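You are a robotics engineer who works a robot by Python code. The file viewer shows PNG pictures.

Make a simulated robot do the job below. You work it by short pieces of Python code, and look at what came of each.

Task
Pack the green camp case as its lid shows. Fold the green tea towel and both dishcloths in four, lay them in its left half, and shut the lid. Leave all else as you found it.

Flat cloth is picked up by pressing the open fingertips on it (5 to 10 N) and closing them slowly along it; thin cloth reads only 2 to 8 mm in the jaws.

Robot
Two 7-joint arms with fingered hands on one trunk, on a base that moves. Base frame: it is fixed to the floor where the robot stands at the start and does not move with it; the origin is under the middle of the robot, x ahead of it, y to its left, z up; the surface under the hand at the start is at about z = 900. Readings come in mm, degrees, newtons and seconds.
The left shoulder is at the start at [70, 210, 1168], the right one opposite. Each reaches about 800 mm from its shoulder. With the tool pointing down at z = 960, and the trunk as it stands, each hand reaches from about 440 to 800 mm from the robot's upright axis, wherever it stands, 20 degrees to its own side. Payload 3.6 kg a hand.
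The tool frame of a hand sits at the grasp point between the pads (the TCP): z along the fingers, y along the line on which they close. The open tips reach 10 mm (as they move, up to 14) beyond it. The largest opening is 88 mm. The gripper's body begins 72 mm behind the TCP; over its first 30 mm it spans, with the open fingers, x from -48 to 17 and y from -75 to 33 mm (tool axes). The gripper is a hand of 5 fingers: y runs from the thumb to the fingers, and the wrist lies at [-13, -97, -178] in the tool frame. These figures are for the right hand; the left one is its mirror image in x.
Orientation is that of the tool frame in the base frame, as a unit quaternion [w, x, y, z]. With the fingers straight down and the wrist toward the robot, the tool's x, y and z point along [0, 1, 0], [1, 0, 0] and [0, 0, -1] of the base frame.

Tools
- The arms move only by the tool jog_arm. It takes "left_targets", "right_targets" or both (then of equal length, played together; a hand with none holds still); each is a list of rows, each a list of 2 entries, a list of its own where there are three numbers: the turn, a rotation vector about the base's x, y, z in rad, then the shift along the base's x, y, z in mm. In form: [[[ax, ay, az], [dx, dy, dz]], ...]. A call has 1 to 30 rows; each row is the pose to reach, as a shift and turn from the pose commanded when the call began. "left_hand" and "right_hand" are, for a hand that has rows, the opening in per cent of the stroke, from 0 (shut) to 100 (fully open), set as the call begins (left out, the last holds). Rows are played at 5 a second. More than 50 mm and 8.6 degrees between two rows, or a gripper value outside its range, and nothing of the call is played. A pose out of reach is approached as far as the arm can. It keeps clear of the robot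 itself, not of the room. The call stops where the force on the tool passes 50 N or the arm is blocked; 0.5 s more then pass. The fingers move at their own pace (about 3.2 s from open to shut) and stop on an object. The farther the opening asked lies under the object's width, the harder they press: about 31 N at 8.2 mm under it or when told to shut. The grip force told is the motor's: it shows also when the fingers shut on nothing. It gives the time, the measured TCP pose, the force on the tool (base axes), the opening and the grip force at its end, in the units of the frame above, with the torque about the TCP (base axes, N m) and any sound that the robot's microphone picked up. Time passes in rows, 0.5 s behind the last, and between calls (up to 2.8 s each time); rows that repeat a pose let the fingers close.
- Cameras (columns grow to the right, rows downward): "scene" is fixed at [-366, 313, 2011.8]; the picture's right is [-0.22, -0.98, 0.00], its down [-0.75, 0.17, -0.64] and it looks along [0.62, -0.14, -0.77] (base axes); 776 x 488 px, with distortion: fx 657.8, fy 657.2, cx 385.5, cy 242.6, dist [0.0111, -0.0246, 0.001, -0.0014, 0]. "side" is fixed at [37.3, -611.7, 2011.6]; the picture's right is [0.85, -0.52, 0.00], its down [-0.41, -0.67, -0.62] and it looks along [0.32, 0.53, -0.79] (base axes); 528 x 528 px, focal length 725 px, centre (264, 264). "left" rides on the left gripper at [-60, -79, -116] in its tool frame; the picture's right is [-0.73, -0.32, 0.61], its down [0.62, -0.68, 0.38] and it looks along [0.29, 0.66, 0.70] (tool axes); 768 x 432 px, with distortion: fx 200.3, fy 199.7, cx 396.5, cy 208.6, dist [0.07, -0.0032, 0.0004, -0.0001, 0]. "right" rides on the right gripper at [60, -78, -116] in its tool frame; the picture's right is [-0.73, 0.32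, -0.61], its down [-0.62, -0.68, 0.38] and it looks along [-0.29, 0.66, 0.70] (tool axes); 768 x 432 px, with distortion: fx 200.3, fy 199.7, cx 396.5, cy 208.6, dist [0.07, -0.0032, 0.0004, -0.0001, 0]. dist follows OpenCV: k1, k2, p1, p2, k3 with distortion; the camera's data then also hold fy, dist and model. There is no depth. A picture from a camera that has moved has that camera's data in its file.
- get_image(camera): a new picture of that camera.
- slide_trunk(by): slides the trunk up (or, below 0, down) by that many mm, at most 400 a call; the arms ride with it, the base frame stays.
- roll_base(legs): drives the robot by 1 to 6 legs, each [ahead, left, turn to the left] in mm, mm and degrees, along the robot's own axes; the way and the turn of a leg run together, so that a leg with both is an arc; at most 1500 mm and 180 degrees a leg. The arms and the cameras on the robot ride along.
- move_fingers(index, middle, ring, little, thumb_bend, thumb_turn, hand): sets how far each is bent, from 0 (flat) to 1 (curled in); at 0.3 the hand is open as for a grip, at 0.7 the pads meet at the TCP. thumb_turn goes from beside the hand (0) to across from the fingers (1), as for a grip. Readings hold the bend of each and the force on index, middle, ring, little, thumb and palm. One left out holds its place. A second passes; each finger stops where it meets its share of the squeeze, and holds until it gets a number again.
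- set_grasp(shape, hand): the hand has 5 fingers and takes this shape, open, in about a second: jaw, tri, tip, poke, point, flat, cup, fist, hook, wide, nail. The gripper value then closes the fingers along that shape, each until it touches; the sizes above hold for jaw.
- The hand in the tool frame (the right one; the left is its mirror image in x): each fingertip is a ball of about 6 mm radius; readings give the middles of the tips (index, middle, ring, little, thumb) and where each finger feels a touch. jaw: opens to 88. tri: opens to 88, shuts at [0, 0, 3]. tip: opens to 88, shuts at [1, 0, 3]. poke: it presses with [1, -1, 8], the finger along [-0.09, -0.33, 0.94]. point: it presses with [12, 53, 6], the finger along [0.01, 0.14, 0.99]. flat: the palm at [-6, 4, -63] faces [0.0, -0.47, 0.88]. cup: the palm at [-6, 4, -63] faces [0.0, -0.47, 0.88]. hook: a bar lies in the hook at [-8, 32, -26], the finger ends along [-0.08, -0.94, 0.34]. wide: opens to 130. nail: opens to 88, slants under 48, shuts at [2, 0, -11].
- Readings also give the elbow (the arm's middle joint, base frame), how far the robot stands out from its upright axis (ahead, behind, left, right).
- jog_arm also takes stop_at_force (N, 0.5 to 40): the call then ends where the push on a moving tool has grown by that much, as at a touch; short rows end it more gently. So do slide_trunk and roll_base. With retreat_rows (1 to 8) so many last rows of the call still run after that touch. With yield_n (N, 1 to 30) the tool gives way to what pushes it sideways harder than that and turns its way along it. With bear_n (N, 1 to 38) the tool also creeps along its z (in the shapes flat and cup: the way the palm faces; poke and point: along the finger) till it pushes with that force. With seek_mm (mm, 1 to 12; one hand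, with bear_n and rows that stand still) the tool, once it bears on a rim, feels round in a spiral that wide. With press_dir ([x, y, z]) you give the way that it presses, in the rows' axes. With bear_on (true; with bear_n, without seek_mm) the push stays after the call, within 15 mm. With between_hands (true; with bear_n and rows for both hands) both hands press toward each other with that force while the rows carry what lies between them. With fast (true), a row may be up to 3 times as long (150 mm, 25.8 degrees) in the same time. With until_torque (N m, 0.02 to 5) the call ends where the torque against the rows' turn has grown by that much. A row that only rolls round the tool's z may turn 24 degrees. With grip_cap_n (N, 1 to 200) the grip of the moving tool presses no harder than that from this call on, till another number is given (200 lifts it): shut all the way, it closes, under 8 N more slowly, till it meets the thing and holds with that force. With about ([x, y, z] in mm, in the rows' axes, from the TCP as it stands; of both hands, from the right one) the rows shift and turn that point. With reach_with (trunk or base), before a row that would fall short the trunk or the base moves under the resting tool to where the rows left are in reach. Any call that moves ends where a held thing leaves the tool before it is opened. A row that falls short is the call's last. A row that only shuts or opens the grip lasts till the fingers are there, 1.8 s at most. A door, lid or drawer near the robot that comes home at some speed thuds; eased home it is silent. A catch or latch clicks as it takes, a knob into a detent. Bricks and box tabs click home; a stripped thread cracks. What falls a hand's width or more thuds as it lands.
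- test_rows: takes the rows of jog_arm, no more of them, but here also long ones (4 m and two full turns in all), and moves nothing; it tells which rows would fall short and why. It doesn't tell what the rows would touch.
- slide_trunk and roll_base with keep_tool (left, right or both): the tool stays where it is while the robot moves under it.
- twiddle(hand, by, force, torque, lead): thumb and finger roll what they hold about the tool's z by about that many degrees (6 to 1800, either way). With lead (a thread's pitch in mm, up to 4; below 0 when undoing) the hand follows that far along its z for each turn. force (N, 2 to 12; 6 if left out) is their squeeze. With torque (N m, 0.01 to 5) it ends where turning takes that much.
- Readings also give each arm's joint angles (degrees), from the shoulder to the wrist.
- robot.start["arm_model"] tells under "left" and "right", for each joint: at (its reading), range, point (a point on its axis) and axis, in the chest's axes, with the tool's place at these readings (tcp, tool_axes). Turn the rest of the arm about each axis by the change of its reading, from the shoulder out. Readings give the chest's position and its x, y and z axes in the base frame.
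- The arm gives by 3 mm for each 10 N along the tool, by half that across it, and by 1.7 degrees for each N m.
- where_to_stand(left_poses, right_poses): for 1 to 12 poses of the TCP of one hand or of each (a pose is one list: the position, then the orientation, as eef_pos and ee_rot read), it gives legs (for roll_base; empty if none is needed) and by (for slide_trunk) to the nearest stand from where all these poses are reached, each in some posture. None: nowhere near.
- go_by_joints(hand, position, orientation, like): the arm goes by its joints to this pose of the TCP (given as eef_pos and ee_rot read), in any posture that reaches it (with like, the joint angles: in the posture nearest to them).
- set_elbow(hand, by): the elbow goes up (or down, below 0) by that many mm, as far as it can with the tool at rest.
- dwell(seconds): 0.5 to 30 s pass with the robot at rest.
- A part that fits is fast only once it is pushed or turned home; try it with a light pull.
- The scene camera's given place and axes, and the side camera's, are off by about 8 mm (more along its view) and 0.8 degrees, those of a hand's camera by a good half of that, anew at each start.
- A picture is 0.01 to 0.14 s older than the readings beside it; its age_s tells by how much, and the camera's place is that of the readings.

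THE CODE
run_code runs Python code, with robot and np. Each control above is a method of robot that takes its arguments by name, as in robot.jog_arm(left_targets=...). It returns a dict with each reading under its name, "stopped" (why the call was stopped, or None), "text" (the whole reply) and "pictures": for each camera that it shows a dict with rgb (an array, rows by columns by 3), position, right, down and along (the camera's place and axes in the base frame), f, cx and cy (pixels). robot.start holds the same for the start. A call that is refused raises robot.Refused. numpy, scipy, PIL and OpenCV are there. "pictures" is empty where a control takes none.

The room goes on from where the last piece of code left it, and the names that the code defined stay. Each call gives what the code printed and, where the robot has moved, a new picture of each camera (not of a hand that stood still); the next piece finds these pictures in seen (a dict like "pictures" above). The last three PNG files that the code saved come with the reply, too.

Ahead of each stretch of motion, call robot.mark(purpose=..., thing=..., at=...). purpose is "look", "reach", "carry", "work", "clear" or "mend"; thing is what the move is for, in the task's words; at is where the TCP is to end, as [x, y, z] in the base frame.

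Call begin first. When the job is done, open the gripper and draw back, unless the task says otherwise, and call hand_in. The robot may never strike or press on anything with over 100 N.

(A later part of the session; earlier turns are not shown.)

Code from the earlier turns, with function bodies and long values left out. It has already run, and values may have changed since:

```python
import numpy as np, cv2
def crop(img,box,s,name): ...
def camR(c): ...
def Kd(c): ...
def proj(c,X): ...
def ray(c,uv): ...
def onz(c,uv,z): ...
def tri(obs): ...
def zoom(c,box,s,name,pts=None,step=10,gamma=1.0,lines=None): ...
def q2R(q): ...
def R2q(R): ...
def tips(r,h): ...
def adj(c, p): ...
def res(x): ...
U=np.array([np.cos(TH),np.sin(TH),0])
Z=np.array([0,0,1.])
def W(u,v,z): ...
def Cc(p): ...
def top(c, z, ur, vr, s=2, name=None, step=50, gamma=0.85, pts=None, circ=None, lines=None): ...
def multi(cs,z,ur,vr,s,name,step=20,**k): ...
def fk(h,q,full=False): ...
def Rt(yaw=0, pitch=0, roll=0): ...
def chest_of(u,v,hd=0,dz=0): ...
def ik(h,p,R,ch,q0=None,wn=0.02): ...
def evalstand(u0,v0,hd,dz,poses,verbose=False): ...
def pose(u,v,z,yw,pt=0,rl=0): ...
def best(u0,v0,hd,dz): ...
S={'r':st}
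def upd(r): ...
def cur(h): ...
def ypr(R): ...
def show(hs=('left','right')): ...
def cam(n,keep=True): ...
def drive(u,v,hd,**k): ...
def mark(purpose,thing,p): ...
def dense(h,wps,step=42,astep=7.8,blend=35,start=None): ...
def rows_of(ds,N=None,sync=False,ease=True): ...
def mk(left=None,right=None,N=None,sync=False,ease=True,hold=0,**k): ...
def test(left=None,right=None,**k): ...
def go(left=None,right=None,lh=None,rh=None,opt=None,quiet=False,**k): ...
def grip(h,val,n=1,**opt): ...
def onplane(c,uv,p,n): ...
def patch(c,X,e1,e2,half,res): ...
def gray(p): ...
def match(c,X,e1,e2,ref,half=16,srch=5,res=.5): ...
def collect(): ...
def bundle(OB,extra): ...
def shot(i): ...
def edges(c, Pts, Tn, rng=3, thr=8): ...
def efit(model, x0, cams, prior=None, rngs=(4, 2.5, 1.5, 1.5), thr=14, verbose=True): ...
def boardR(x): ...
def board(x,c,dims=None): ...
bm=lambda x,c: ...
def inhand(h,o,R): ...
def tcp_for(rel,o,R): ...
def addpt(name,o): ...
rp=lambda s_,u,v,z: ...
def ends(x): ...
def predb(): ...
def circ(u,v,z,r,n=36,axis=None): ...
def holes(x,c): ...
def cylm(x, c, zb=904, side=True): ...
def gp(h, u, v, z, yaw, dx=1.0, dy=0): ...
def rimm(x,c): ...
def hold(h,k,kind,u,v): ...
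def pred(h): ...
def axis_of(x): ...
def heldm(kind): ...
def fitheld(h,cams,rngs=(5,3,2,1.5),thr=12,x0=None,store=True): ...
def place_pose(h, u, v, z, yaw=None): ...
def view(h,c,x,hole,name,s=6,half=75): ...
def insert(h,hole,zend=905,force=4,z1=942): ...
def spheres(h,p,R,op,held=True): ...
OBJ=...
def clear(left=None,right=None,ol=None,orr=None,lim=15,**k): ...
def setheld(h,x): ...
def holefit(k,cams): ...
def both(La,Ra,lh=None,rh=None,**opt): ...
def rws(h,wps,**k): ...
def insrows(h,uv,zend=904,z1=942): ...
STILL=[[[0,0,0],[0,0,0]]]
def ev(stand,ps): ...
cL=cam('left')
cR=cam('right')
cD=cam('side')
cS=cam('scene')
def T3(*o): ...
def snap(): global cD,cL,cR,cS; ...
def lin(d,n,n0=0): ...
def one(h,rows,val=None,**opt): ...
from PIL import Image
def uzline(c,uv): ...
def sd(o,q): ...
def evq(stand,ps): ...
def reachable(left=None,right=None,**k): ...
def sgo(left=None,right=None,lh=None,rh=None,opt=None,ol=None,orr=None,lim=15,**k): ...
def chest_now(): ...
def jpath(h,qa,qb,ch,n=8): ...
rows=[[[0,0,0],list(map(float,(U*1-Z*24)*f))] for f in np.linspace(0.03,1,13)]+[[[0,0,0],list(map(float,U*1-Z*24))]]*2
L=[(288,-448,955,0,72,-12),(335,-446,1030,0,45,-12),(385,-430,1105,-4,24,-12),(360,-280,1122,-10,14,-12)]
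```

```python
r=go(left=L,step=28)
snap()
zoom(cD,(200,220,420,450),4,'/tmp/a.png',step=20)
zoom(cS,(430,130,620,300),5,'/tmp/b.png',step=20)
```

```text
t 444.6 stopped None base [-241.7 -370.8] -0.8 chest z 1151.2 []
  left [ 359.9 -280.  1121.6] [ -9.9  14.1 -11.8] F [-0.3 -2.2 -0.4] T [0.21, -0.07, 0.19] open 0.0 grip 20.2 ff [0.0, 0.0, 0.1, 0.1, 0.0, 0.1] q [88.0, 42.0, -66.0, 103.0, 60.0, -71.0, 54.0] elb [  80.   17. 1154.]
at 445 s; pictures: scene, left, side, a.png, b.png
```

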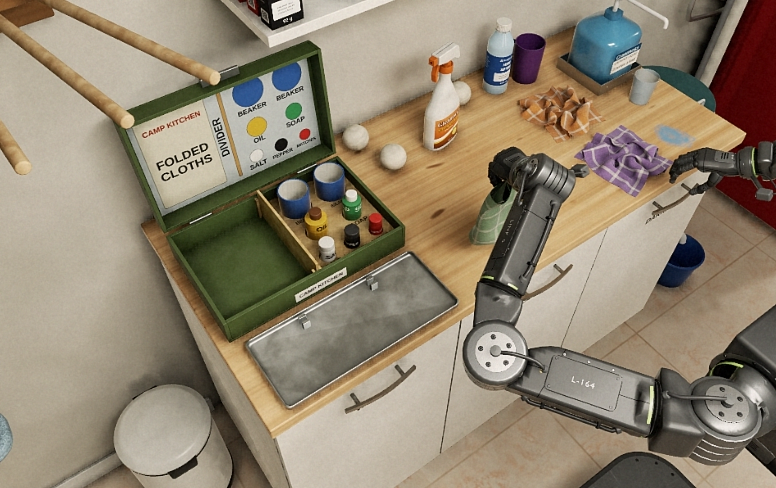

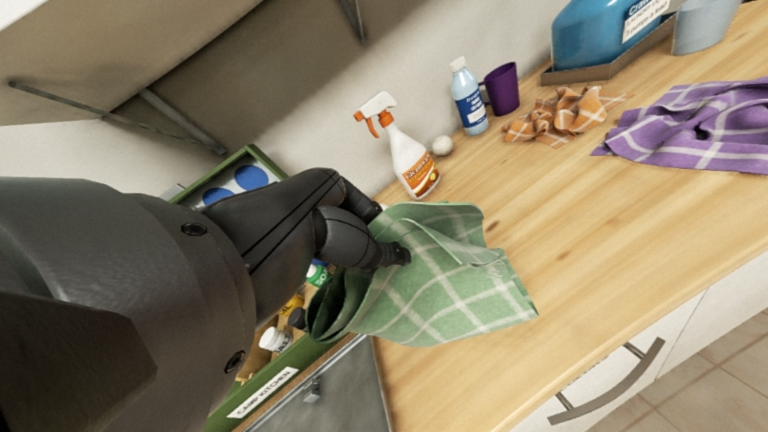

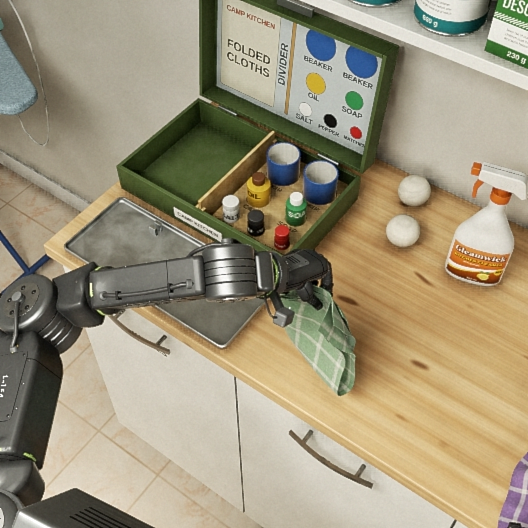

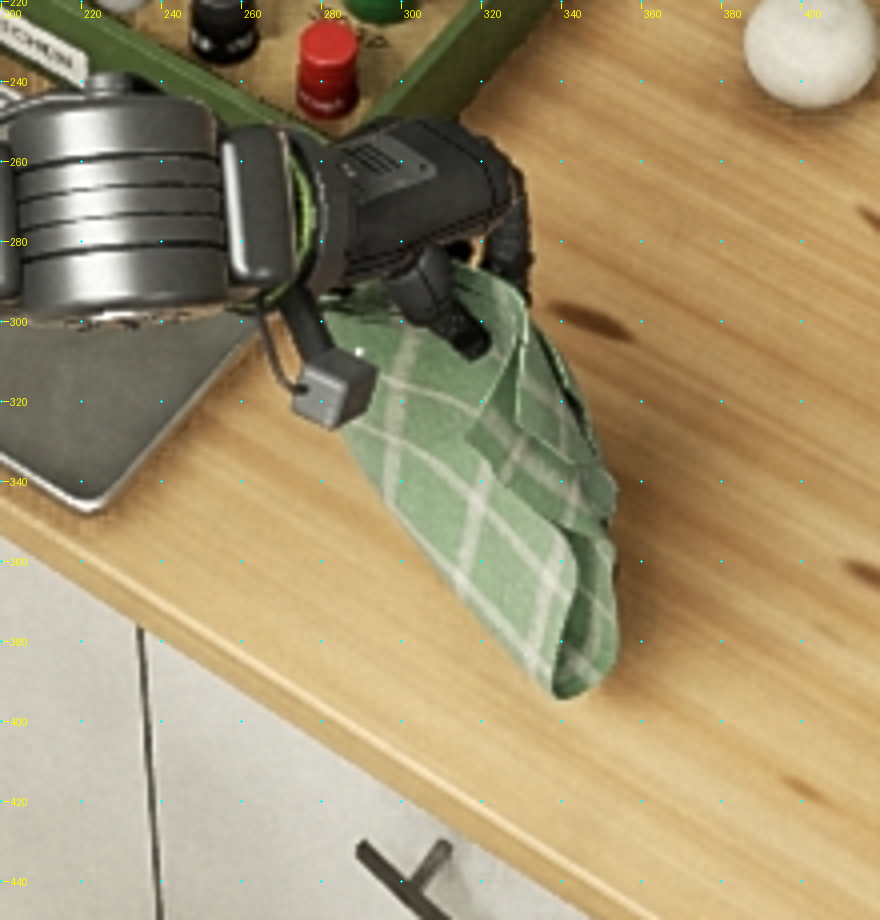

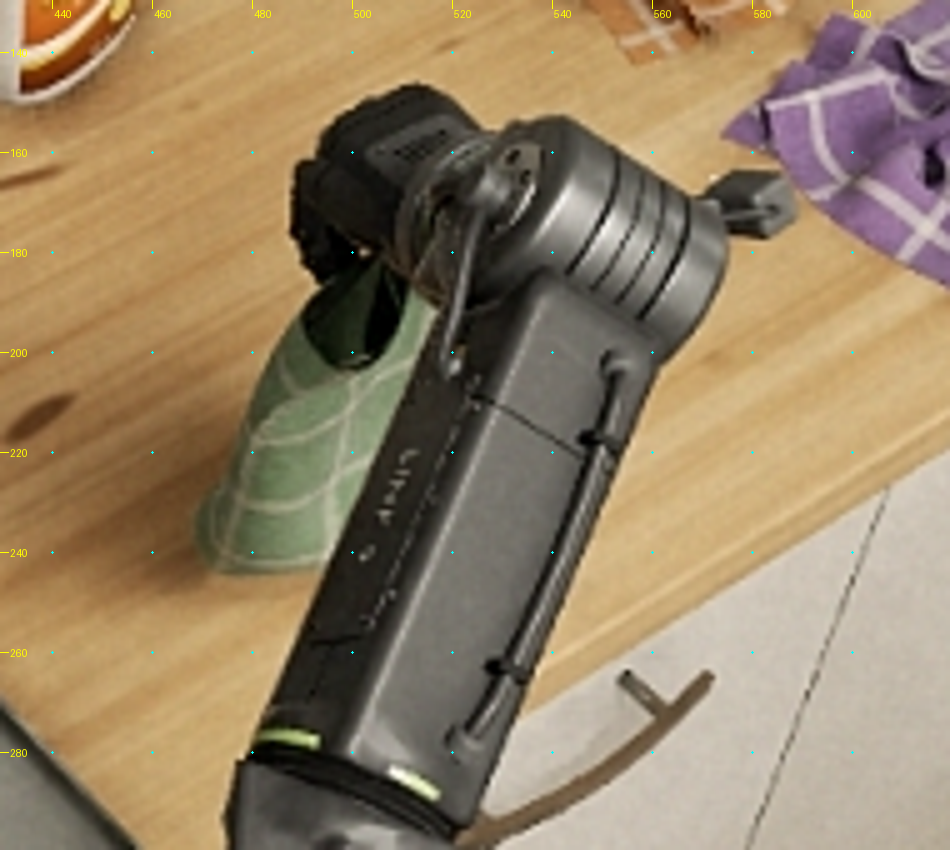

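```python
zoom(cL,(290,170,560,370),4,'/tmp/a.png',step=20)
Image.fromarray(cR['rgb']).save('/tmp/r.png')
print('bottom right'); T3((cD,(340,394)),(cL,(537,316)))
print('top right corner L1'); T3((cD,(316,327)),(cL,(483,262)))
```

```text
bottom right
[ 326.2 -347.4  946.6] [1.3, 2.5]
top right corner L1
[ 287.7 -311.8 1156.3] [3.4, 13.4]
at 445 s; pictures: a.png, r.png
```

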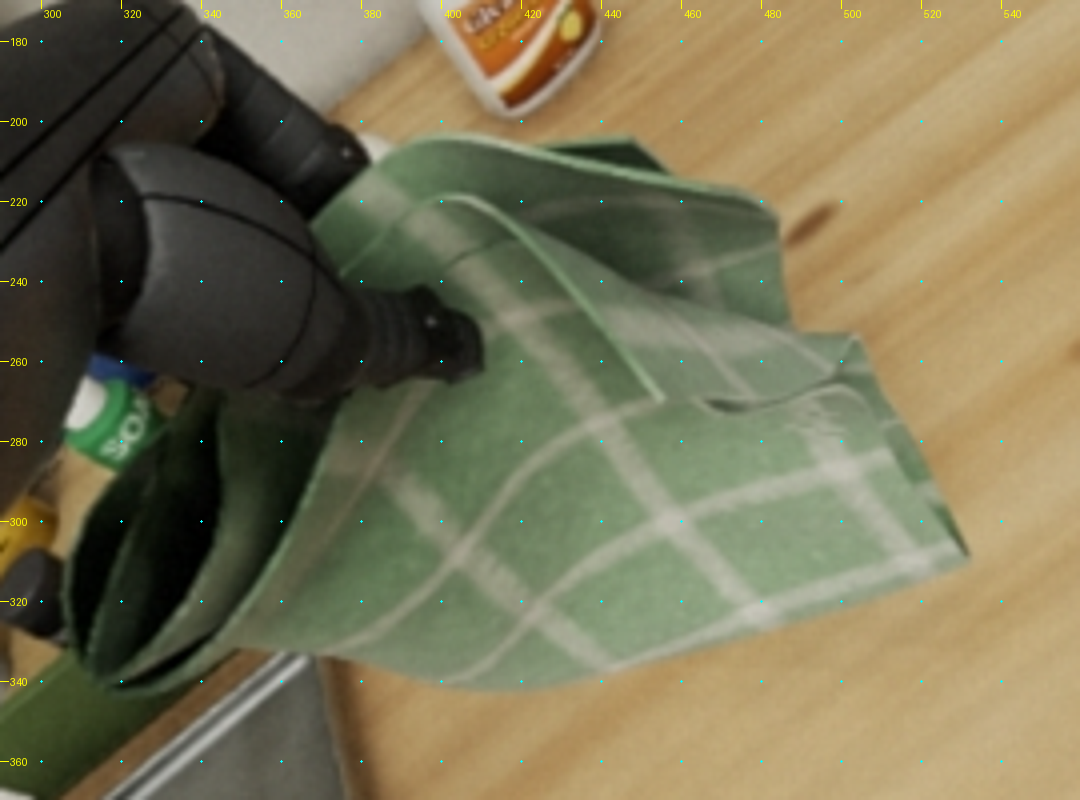

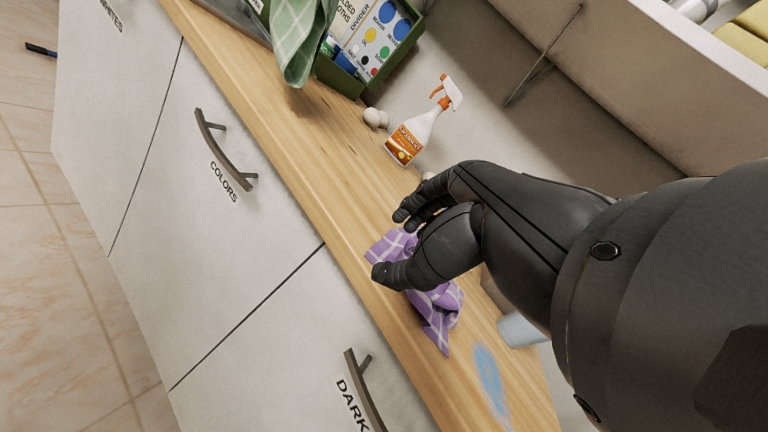

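```python
print('bottom left',np.round(Cc(onz(cS,[(473,241)],948))))
for st in [(-20,0,0,60),(-20,0,0,30)]:
    ev(st,[('left','hi',530,183,1150,10,8,-12),('left','td',535,183,1085,10,5,-12),('left','mid',610,183,1012,5,-5,-12),('left','end',675,183,940,0,-10,-12),('left','brush',700,183,985,0,-10,-12),('left','end0',675,183,940,0,0,-12)])
mark('carry','green tea towel',(582,91,1202))
upd(robot.slide_trunk(by=80)); drive(-20,0,0); show()
snap()
```

```text
bottom left [[ 388. -229.  948.]]
(-20, 0, 0, 60) l.hi:15 l.td:17 l.mid:23 l.end:26 l.brush:22 l.end0:32
(-20, 0, 0, 30) l.hi:14 l.td:16 l.mid:22 l.end:24 l.brush:21 l.end0:30
t 450.2 stopped None base [-23.6   9.1] 0.5 chest z 1229.4 []
  left [ 580.5  112.4 1202.2] [ -8.9  14.1 -11.7] F [ 0.4 -1.3 -0.6] T [0.12, 0.01, 0.09] open 0.0 grip 20.0 ff [0.1, 0.0, 0.0, 0.1, 0.0, 0.1] q [89.0, 42.0, -67.0, 102.0, 61.0, -70.0, 54.0] elb [ 295.  405. 1235.]
  right [ 443.6 -274.4 1080. ] [30.4 22.  -0. ] F [-1.   0.4  0.2] T [-0.02, -0.08, -0.14] open 36.3 grip 0.1 ff [0.1, 0.0, 0.1, 0.0, 0.0, 0.1] q [69.0, 94.0, -74.0, 129.0, 78.0, -26.0, 12.0] elb [  60. -508. 1236.]
at 451 s; pictures: scene, right, left, side
```

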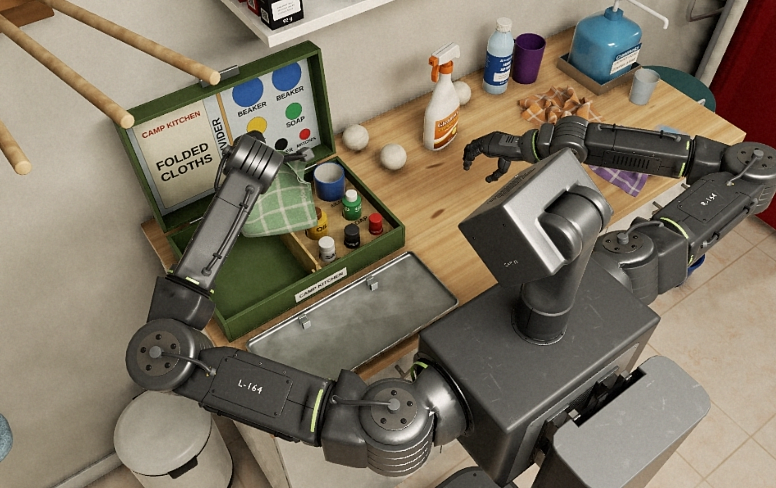

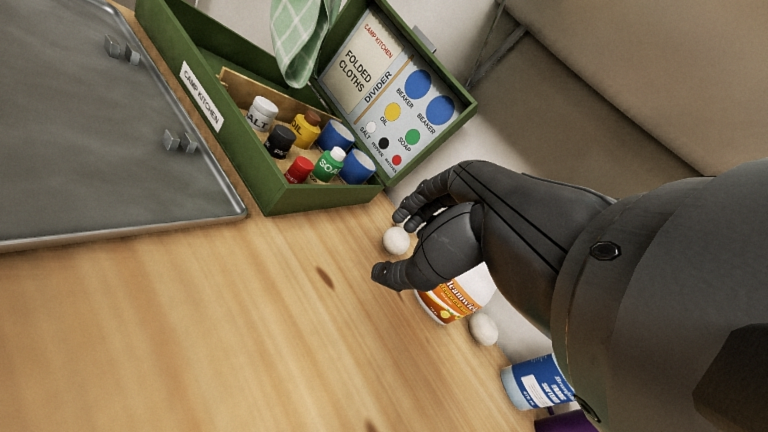

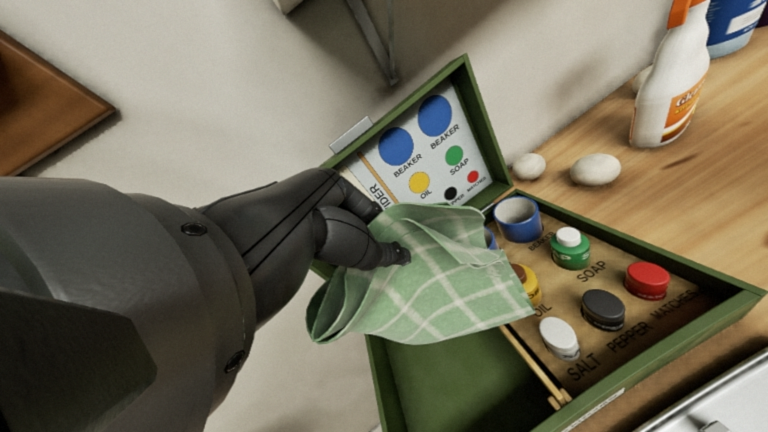

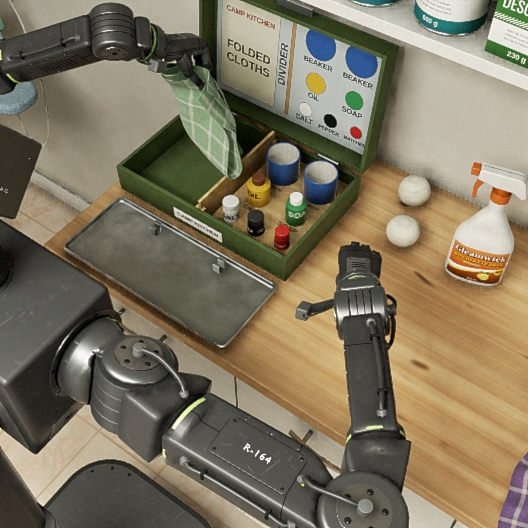

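```python
OBJ['rods']=('box',(380,900),(165,600),0)
OBJ.pop('rods')
mark('carry','green tea towel',(535,184,1110))
L=[(555,175,1180,10,12,-12),(535,184,1150,16,10,-12),(535,184,1105,16,10,-12,{'step':16})]
r=sgo(left=L,step=24,blend=20)
snap()
zoom(cS,(150,110,340,350),5,'/tmp/a.png',step=20)
zoom(cD,(100,50,290,240),5,'/tmp/b.png',step=20)
```

```text
9 rows; hands apart 370 {}
every row is in reach
t 453.6 stopped None base [-23.6   9.1] 0.5 chest z 1229.9 []
  left [ 535.4  184.1 1105.4] [ 16.   10.  -11.8] F [-0.4 -0.7 -0.3] T [0.09, -0.05, 0.08] open 0.0 grip 19.7 ff [0.0, 0.1, 0.1, 0.0, 0.0, 0.1] q [104.0, 53.0, -101.0, 120.0, 50.0, -71.0, 94.0] elb [ 251.  449. 1275.]
at 454 s; pictures: scene, left, side, a.png, b.png
```

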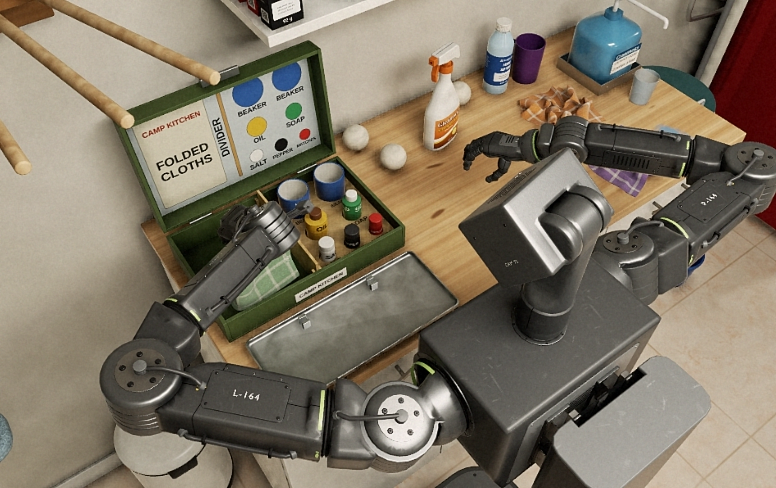

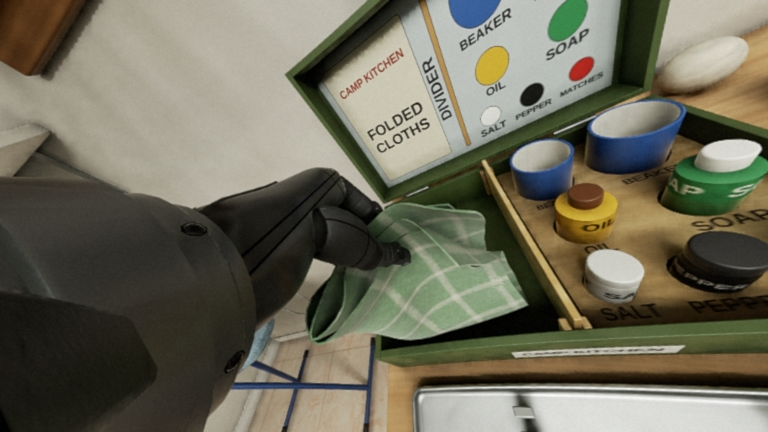

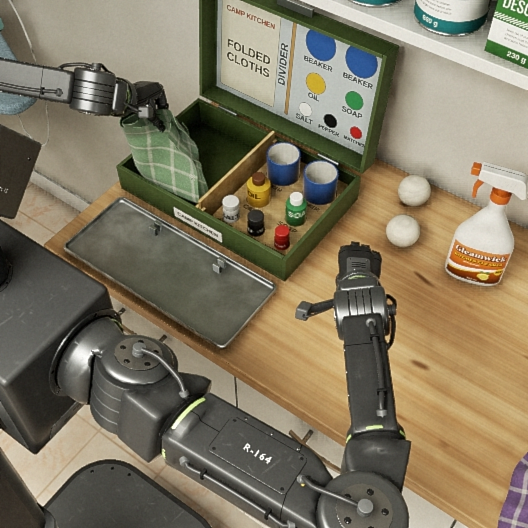

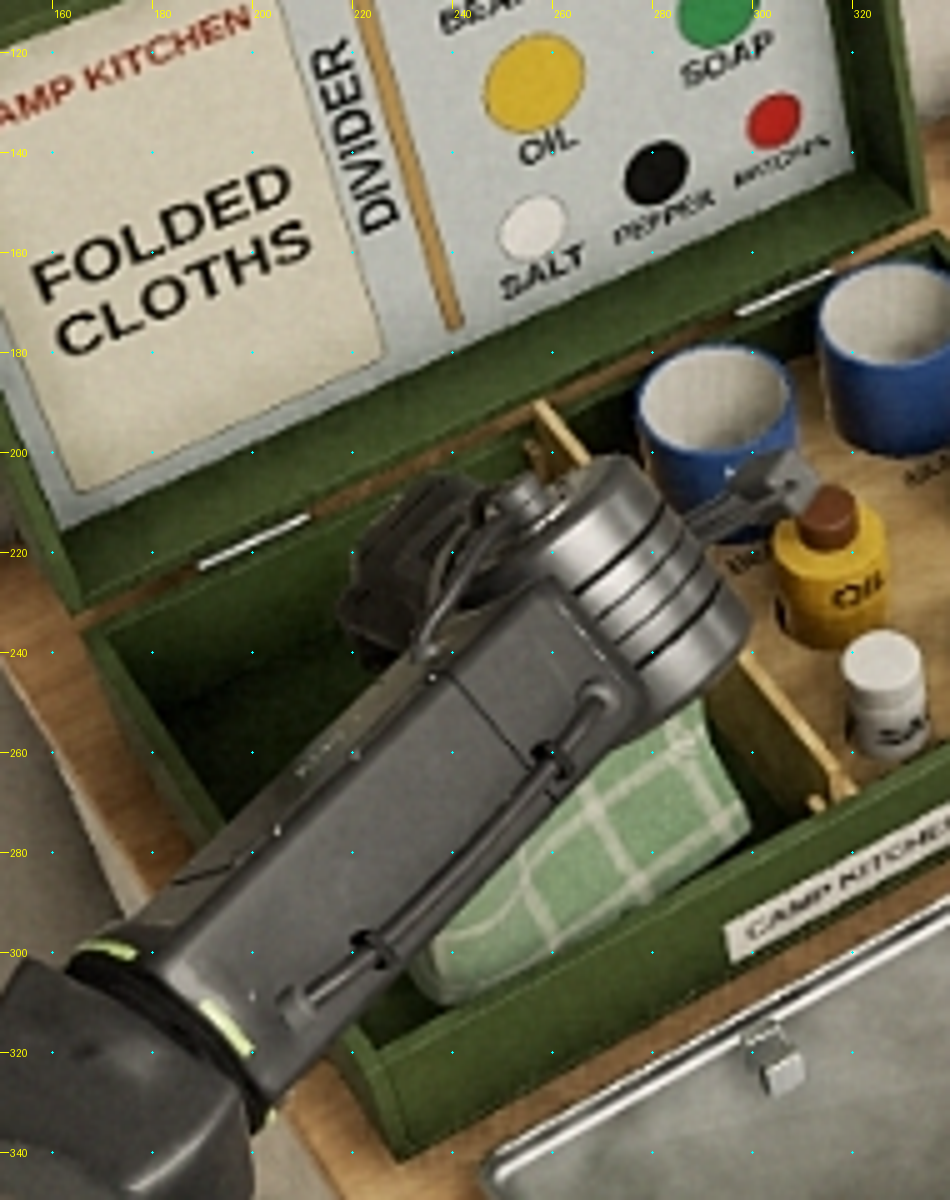

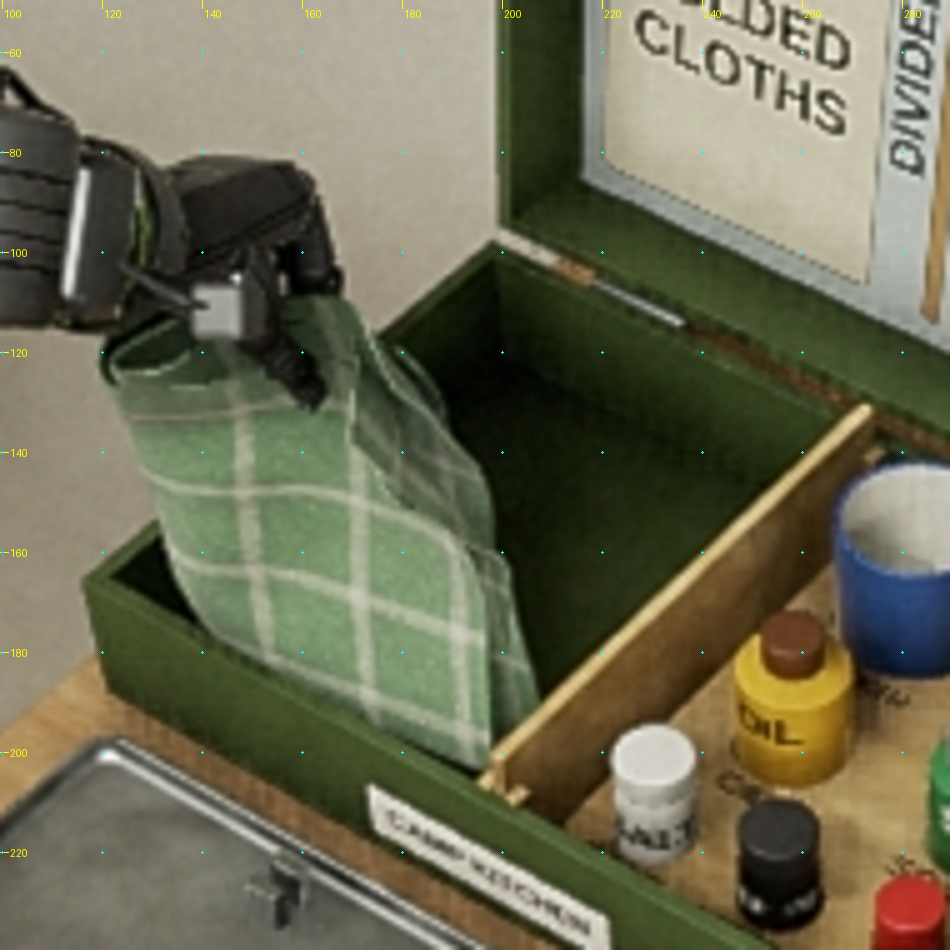

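```python
mark('carry','green tea towel',(676,184,944))
L=[(541,184,1080,16,6,-12),(562,184,1058,15,0,-12),(606,184,1018,12,-6,-12),(650,184,972,8,-10,-12),(676,184,944,5,-10,-12)]
r=sgo(left=L,step=17,blend=12)
snap()
zoom(cS,(150,170,340,350),5,'/tmp/a.png',step=20,gamma=0.8)
zoom(cD,(100,70,290,240),5,'/tmp/b.png',step=20,gamma=0.8)
```

```text
15 rows; hands apart 367 {}
every row is in reach
t 457.6 stopped None base [-23.6   9.1] 0.5 chest z 1229.0 []
  left [675.3 183.7 944.1] [  5.2  -9.9 -12.3] F [-0.1 -0.1  2.1] T [0.06, 0.08, 0.02] open 0.0 grip 20.7 ff [0.0, 0.0, 0.0, 0.0, 0.1, 0.0] q [83.0, 26.0, -98.0, 53.0, 84.0, -49.0, 40.0] elb [ 334.  330. 1192.]
at 458 s; pictures: scene, left, side, a.png, b.png
```

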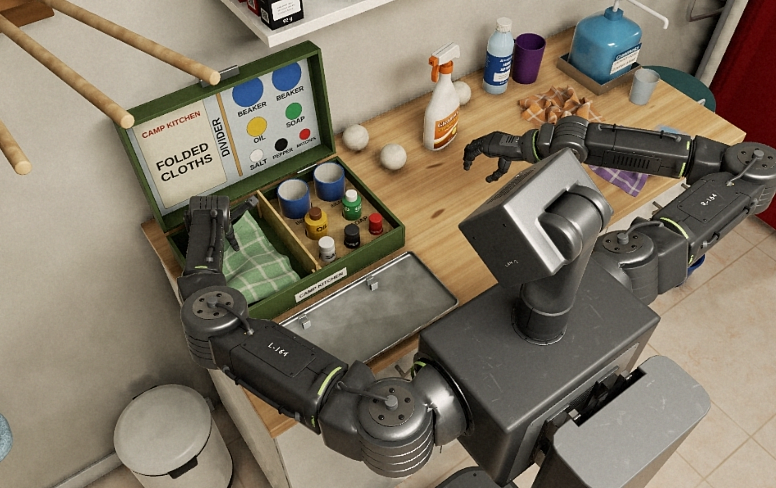

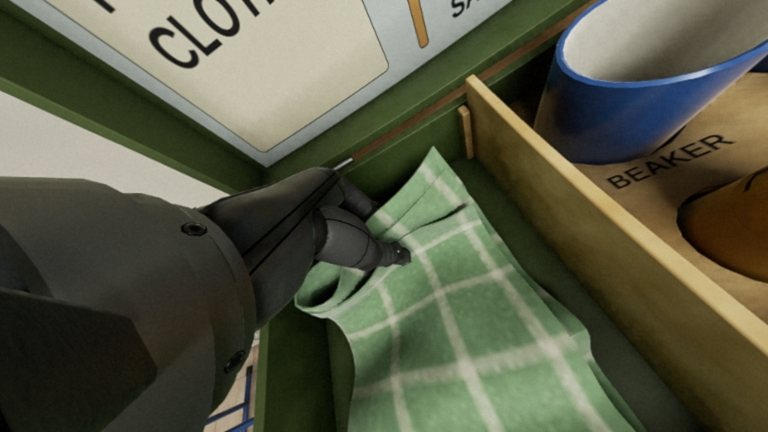

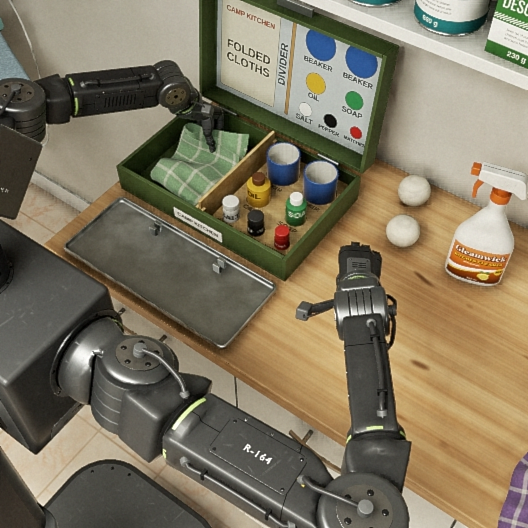

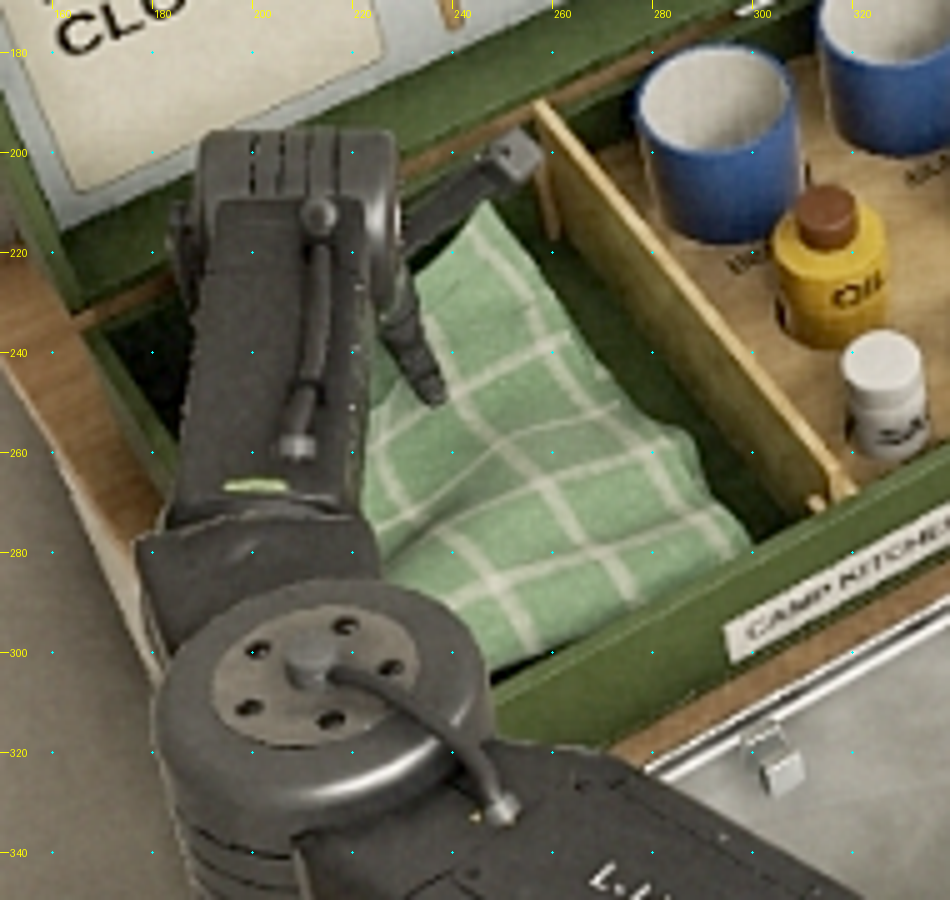

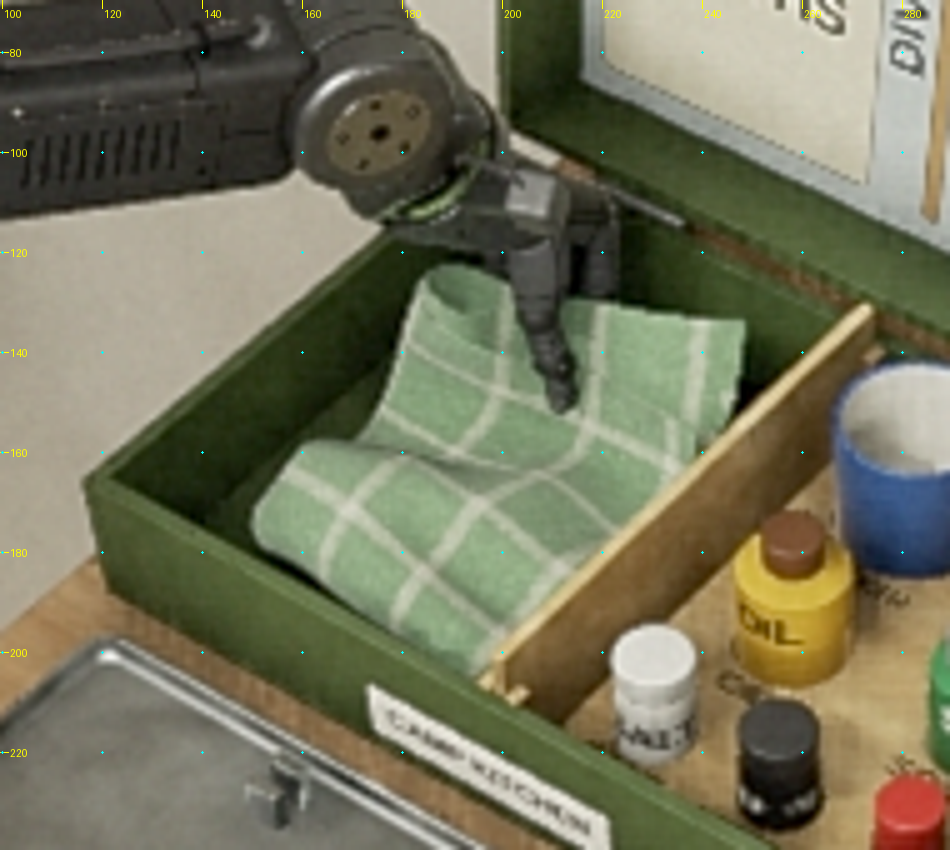

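```python
r=sgo(left=[(679,184,944,-3,-10,-12)],astep=4)
mark('clear','green tea towel',(660,184,1080))
rows=STILL*4+[[[0,0,0],list(map(float,U*a+Z*b))] for a,b in [(3,4),(7,14),(11,30),(13,50),(10,75),(0,100)]]
print(robot.test_rows(left_targets=rows)['text'][:100])
r=one('left',rows,val=38)
snap()
zoom(cS,(150,170,340,350),5,'/tmp/a.png',step=20,gamma=0.8)
zoom(cD,(100,70,290,240),5,'/tmp/b.png',step=20,gamma=0.8)
```

```text
4 rows; hands apart 406 {}
every row is in reach
t 458.9 stopped None base [-23.6   9.1] 0.5 chest z 1229.0 []
  left [679.4 184.  943.9] [ -3.  -10.1 -11.9] F [-0.3  0.   1.5] T [0.03, 0.04, 0.01] open 0.0 grip 20.2 ff [0.1, 0.1, 0.1, 0.0, 0.1, 0.0] q [82.0, 24.0, -94.0, 46.0, 90.0, -50.0, 24.0] elb [ 337.  319. 1185.]
every row is in reach
left fingertips at the last pose, as now bent (base frame): [[561.0, 427.0, 10
t 462.1 stopped None base [-23.6   9.1] 0.5 chest z 1228.5 []
  left [ 679.6  184.5 1044.3] [ -3.  -10.  -11.8] F [ 0.3 -0.3  1.1] T [0.07, 0.07, -0.01] open 34.3 grip 0.1 ff [0.0, 0.0, 0.1, 0.0, 0.1, 0.0] q [92.0, 26.0, -94.0, 51.0, 93.0, -59.0, 26.0] elb [ 336.  331. 1237.]
  right [ 444.  -274.  1079.9] [30.5 21.9  0. ] F [-0.8  0.1  0.7] T [-0.04, -0.01, -0.1] open 36.3 grip 0.0 ff [0.1, 0.0, 0.0, 0.0, 0.0, 0.0] q [69.0, 94.0, -74.0, 129.0, 78.0, -27.0, 12.0] elb [  59. -508. 1235.]
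at 462 s; pictures: scene, left, side, a.png, b.png
```

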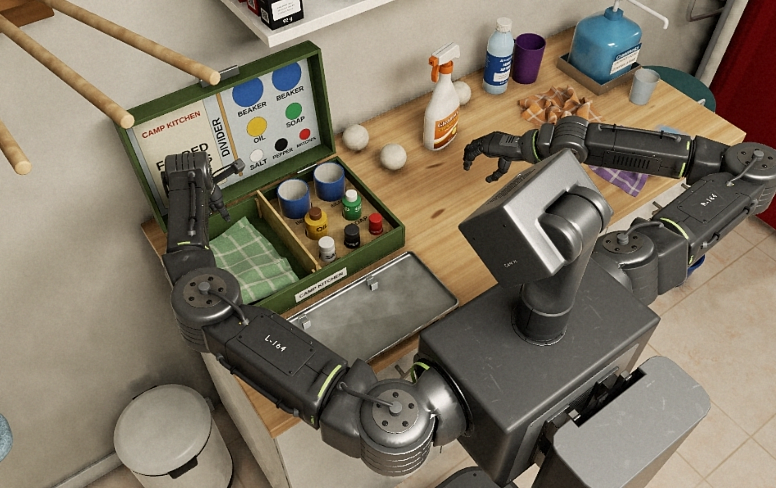

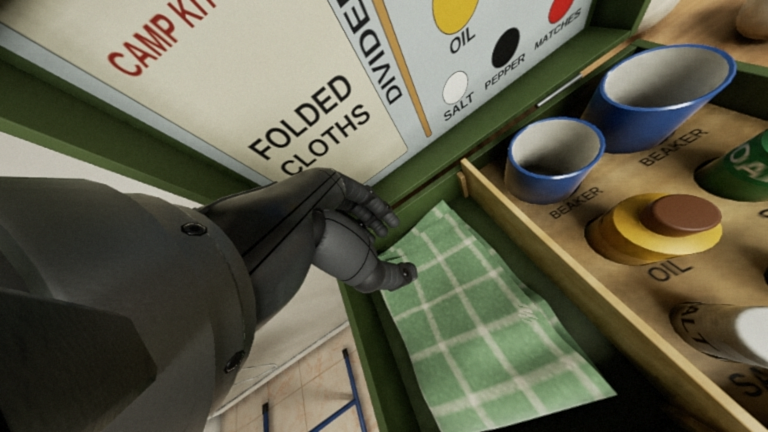

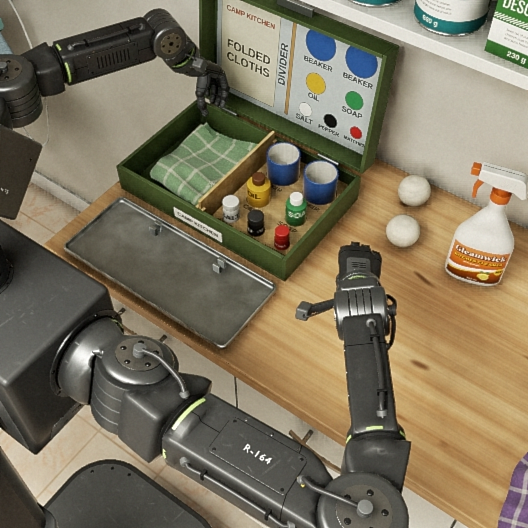

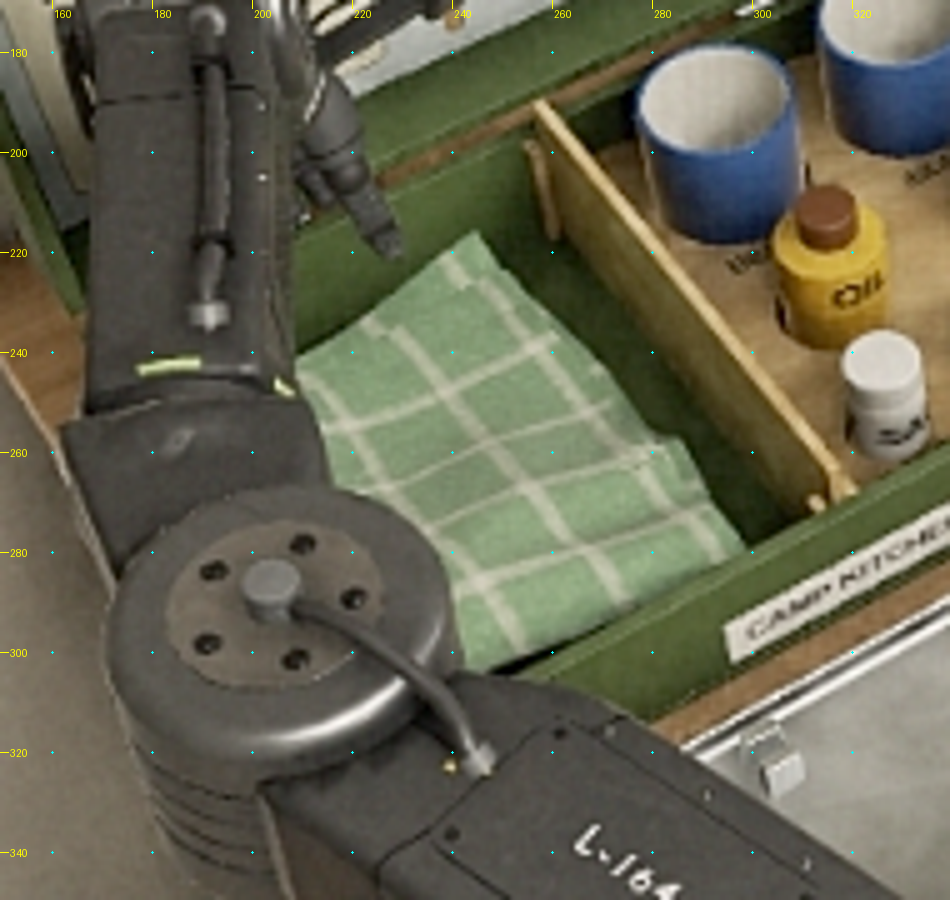

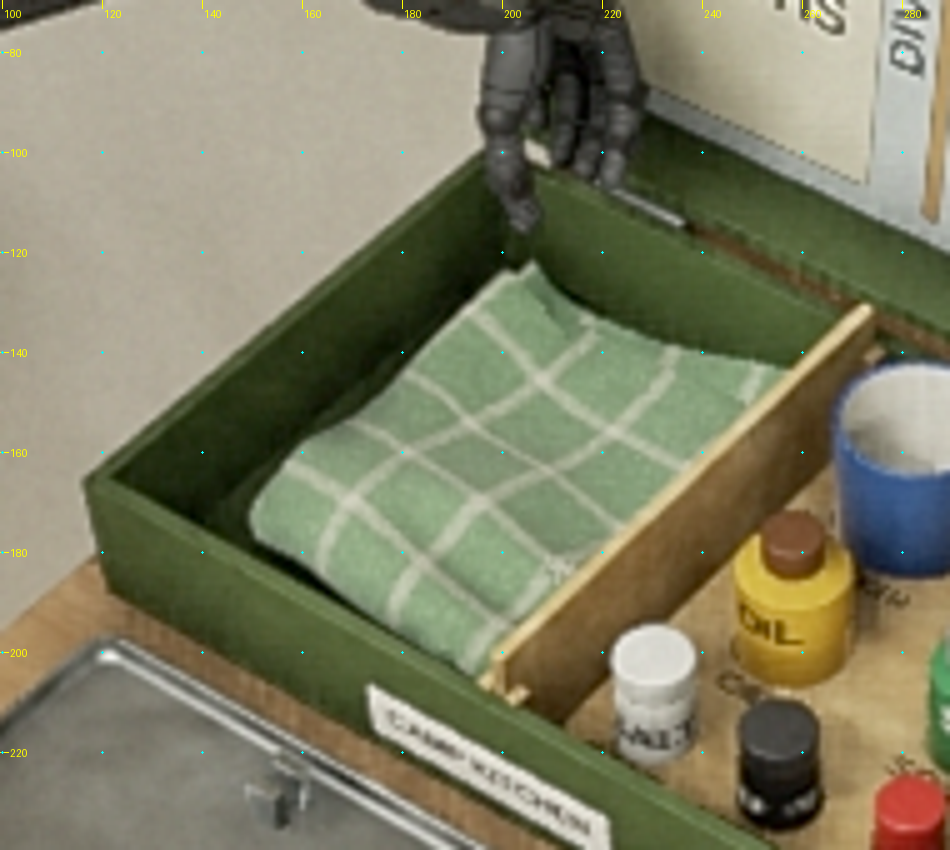

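```python
zoom(cS,(510,75,700,205),7,'/tmp/a.png',step=10)
for st in [(-180,-720,0,-20),(-180,-720,0,30),(-210,-720,0,0),(-150,-720,0,20)]:
    ev(st,[('left','pick',465,-640,911,-15,0.8,0),('right','pick',478,-805,911,15,0.8,0),('left','hang',320,-575,1190,-8,25,0),('right','hang',320,-805,1190,8,25,0),
      ('left','apex',470,-575,990,-5,20,0),('right','apex',470,-805,990,5,20,0),('left','end',320,-575,930,-8,33,0),('right','end',320,-805,930,8,33,0),
      ('left','press',310,-590,914,-20,0,0),('right','press',310,-790,914,20,0,0),
      ('left','flat',275,-590,895,-12,88,0),('right','J',365,-590,911,88,0.8,0),('right','Jend',365,-765,935,88,28,0),('left','flat2',275,-755,895,-12,88,0)])
```

```text
(-180, -720, 0, -20) l.pick:24 r.pick:25 l.hang:13 r.hang:13 l.apex:22 r.apex:20 l.end:9 r.end:10 l.press:20 r.press:18 l.flat:17 r.J:23 r.Jend:20 l.flat2:18
(-180, -720, 0, 30) l.pick:26 r.pick:27 l.hang:11 r.hang:12 l.apex:23 r.apex:20 l.end:15 r.end:17 l.press:21 r.press:18 l.flat:30 r.J:24 r.Jend:20 l.flat2:13
(-210, -720, 0, 0) l.pick:26 r.pick:27 l.hang:15 r.hang:14 l.apex:25 r.apex:22 l.end:17 r.end:14 l.press:22 r.press:20 l.flat:29 r.J:19 r.Jend:17 l.flat2:17
(-150, -720, 0, 20) l.pick:24 r.pick:25 l.hang:6 r.hang:9 l.apex:21 r.apex:17 l.end:8 r.end:11 l.press:17 r.press:16 l.flat:12 r.J:26 r.Jend:22 l.flat2:13
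at 462 s; pictures: a.png
```

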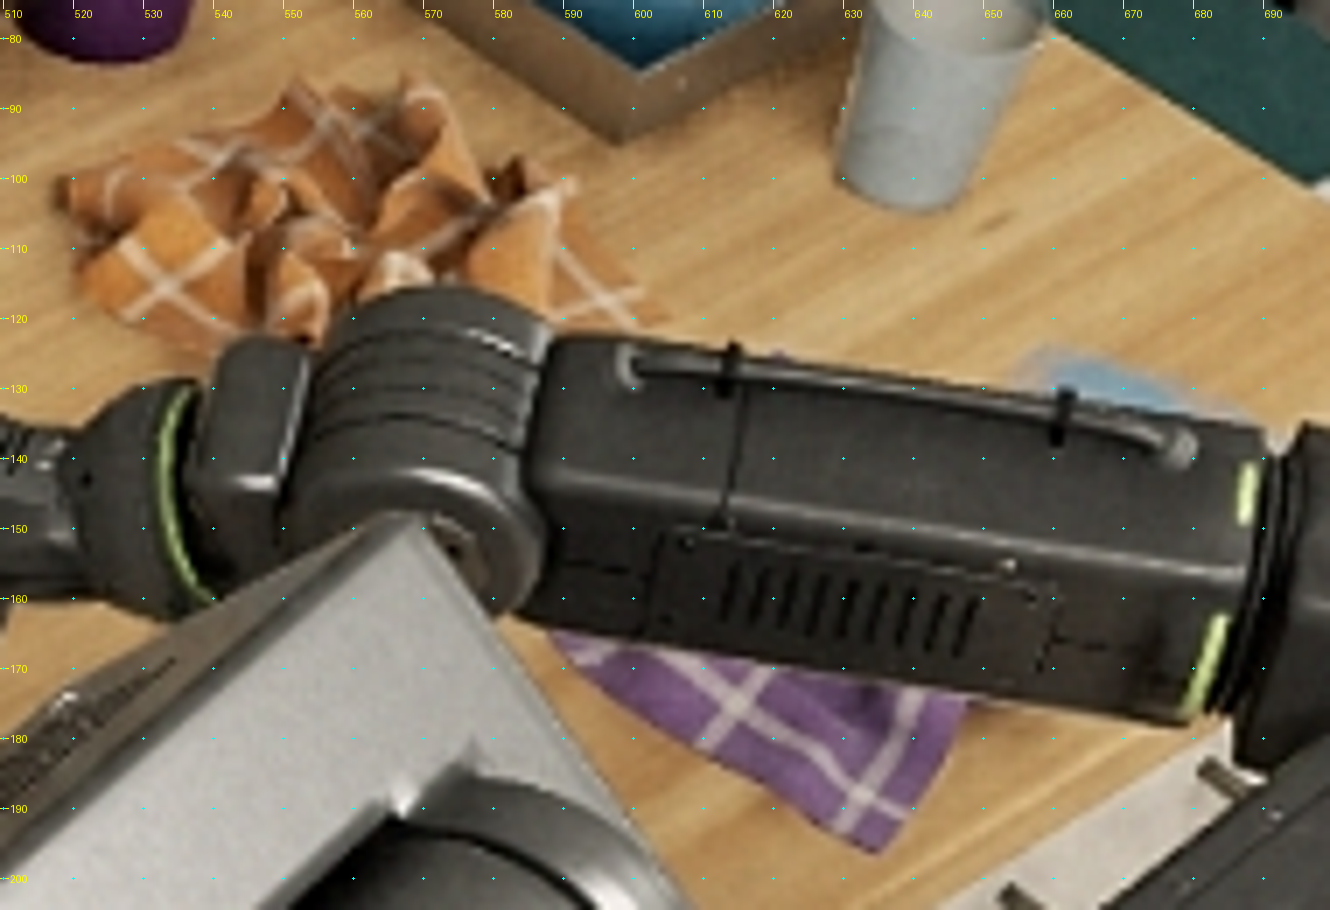

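```python
mark('reach','purple dishcloth',(380,-625,1060))
L=[(640,170,1095,-8,2,-6),(560,105,1110,-18,15,0)]
R=[(490,-200,1100,26,18,0),(560,-110,1110,18,15,0)]
r=sgo(left=L,right=R,lh=43,rh=43,sync=True)
drive(-205,-720,0); upd(robot.slide_trunk(by=-50)); show()
snap()
multi([cL,cR,cS],904,(270,560),(-880,-590),1.8,'/tmp/top.png',20)
```

```text
7 rows; hands apart 124 {}
every row is in reach
t 464.6 stopped None base [-23.6   9.1] 0.5 chest z 1229.5 []
  left [ 560.1  105.2 1109.8] [-18.2  14.9   0.2] F [ 0.4 -1.1 -0.7] T [0.09, -0.03, 0.08] open 37.4 grip 0.0 ff [0.1, 0.0, 0.1, 0.0, 0.0, 0.0] q [102.0, 44.0, -100.0, 112.0, 52.0, -55.0, 64.0] elb [ 283.  415. 1276.]
  right [ 560.  -110.1 1110.6] [17.8 15.   0.1] F [-0.8 -0.2 -0.1] T [0.02, -0.1, -0.06] open 36.3 grip 0.1 ff [0.0, 0.0, 0.0, 0.0, 0.0, 0.0] q [80.0, 48.0, -72.0, 113.0, 49.0, -66.0, 50.0] elb [ 276. -409. 1197.]
t 470.4 stopped None base [-196.8 -709.3] 0.6 chest z 1179.1 []
  left [ 381.3 -612.2 1060.4] [-18.   15.    0.1] F [-0.1 -1.2 -0.6] T [0.12, -0.08, 0.11] open 37.4 grip 0.1 ff [0.0, 0.0, 0.0, 0.1, 0.0, 0.0] q [102.0, 44.0, -100.0, 112.0, 52.0, -55.0, 64.0] elb [ 103. -304. 1226.]
  right [ 382.6 -828.1 1061. ] [18.1 15.   0.1] F [-0.5 -0.6  0.4] T [0.05, -0.01, 0.01] open 36.3 grip 0.0 ff [0.1, 0.0, 0.0, 0.0, 0.0, 0.0] q [80.0, 48.0, -72.0, 113.0, 49.0, -66.0, 50.0] elb [  101. -1127.  1148.]
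at 470 s; pictures: scene, right, left, side, top.png
```

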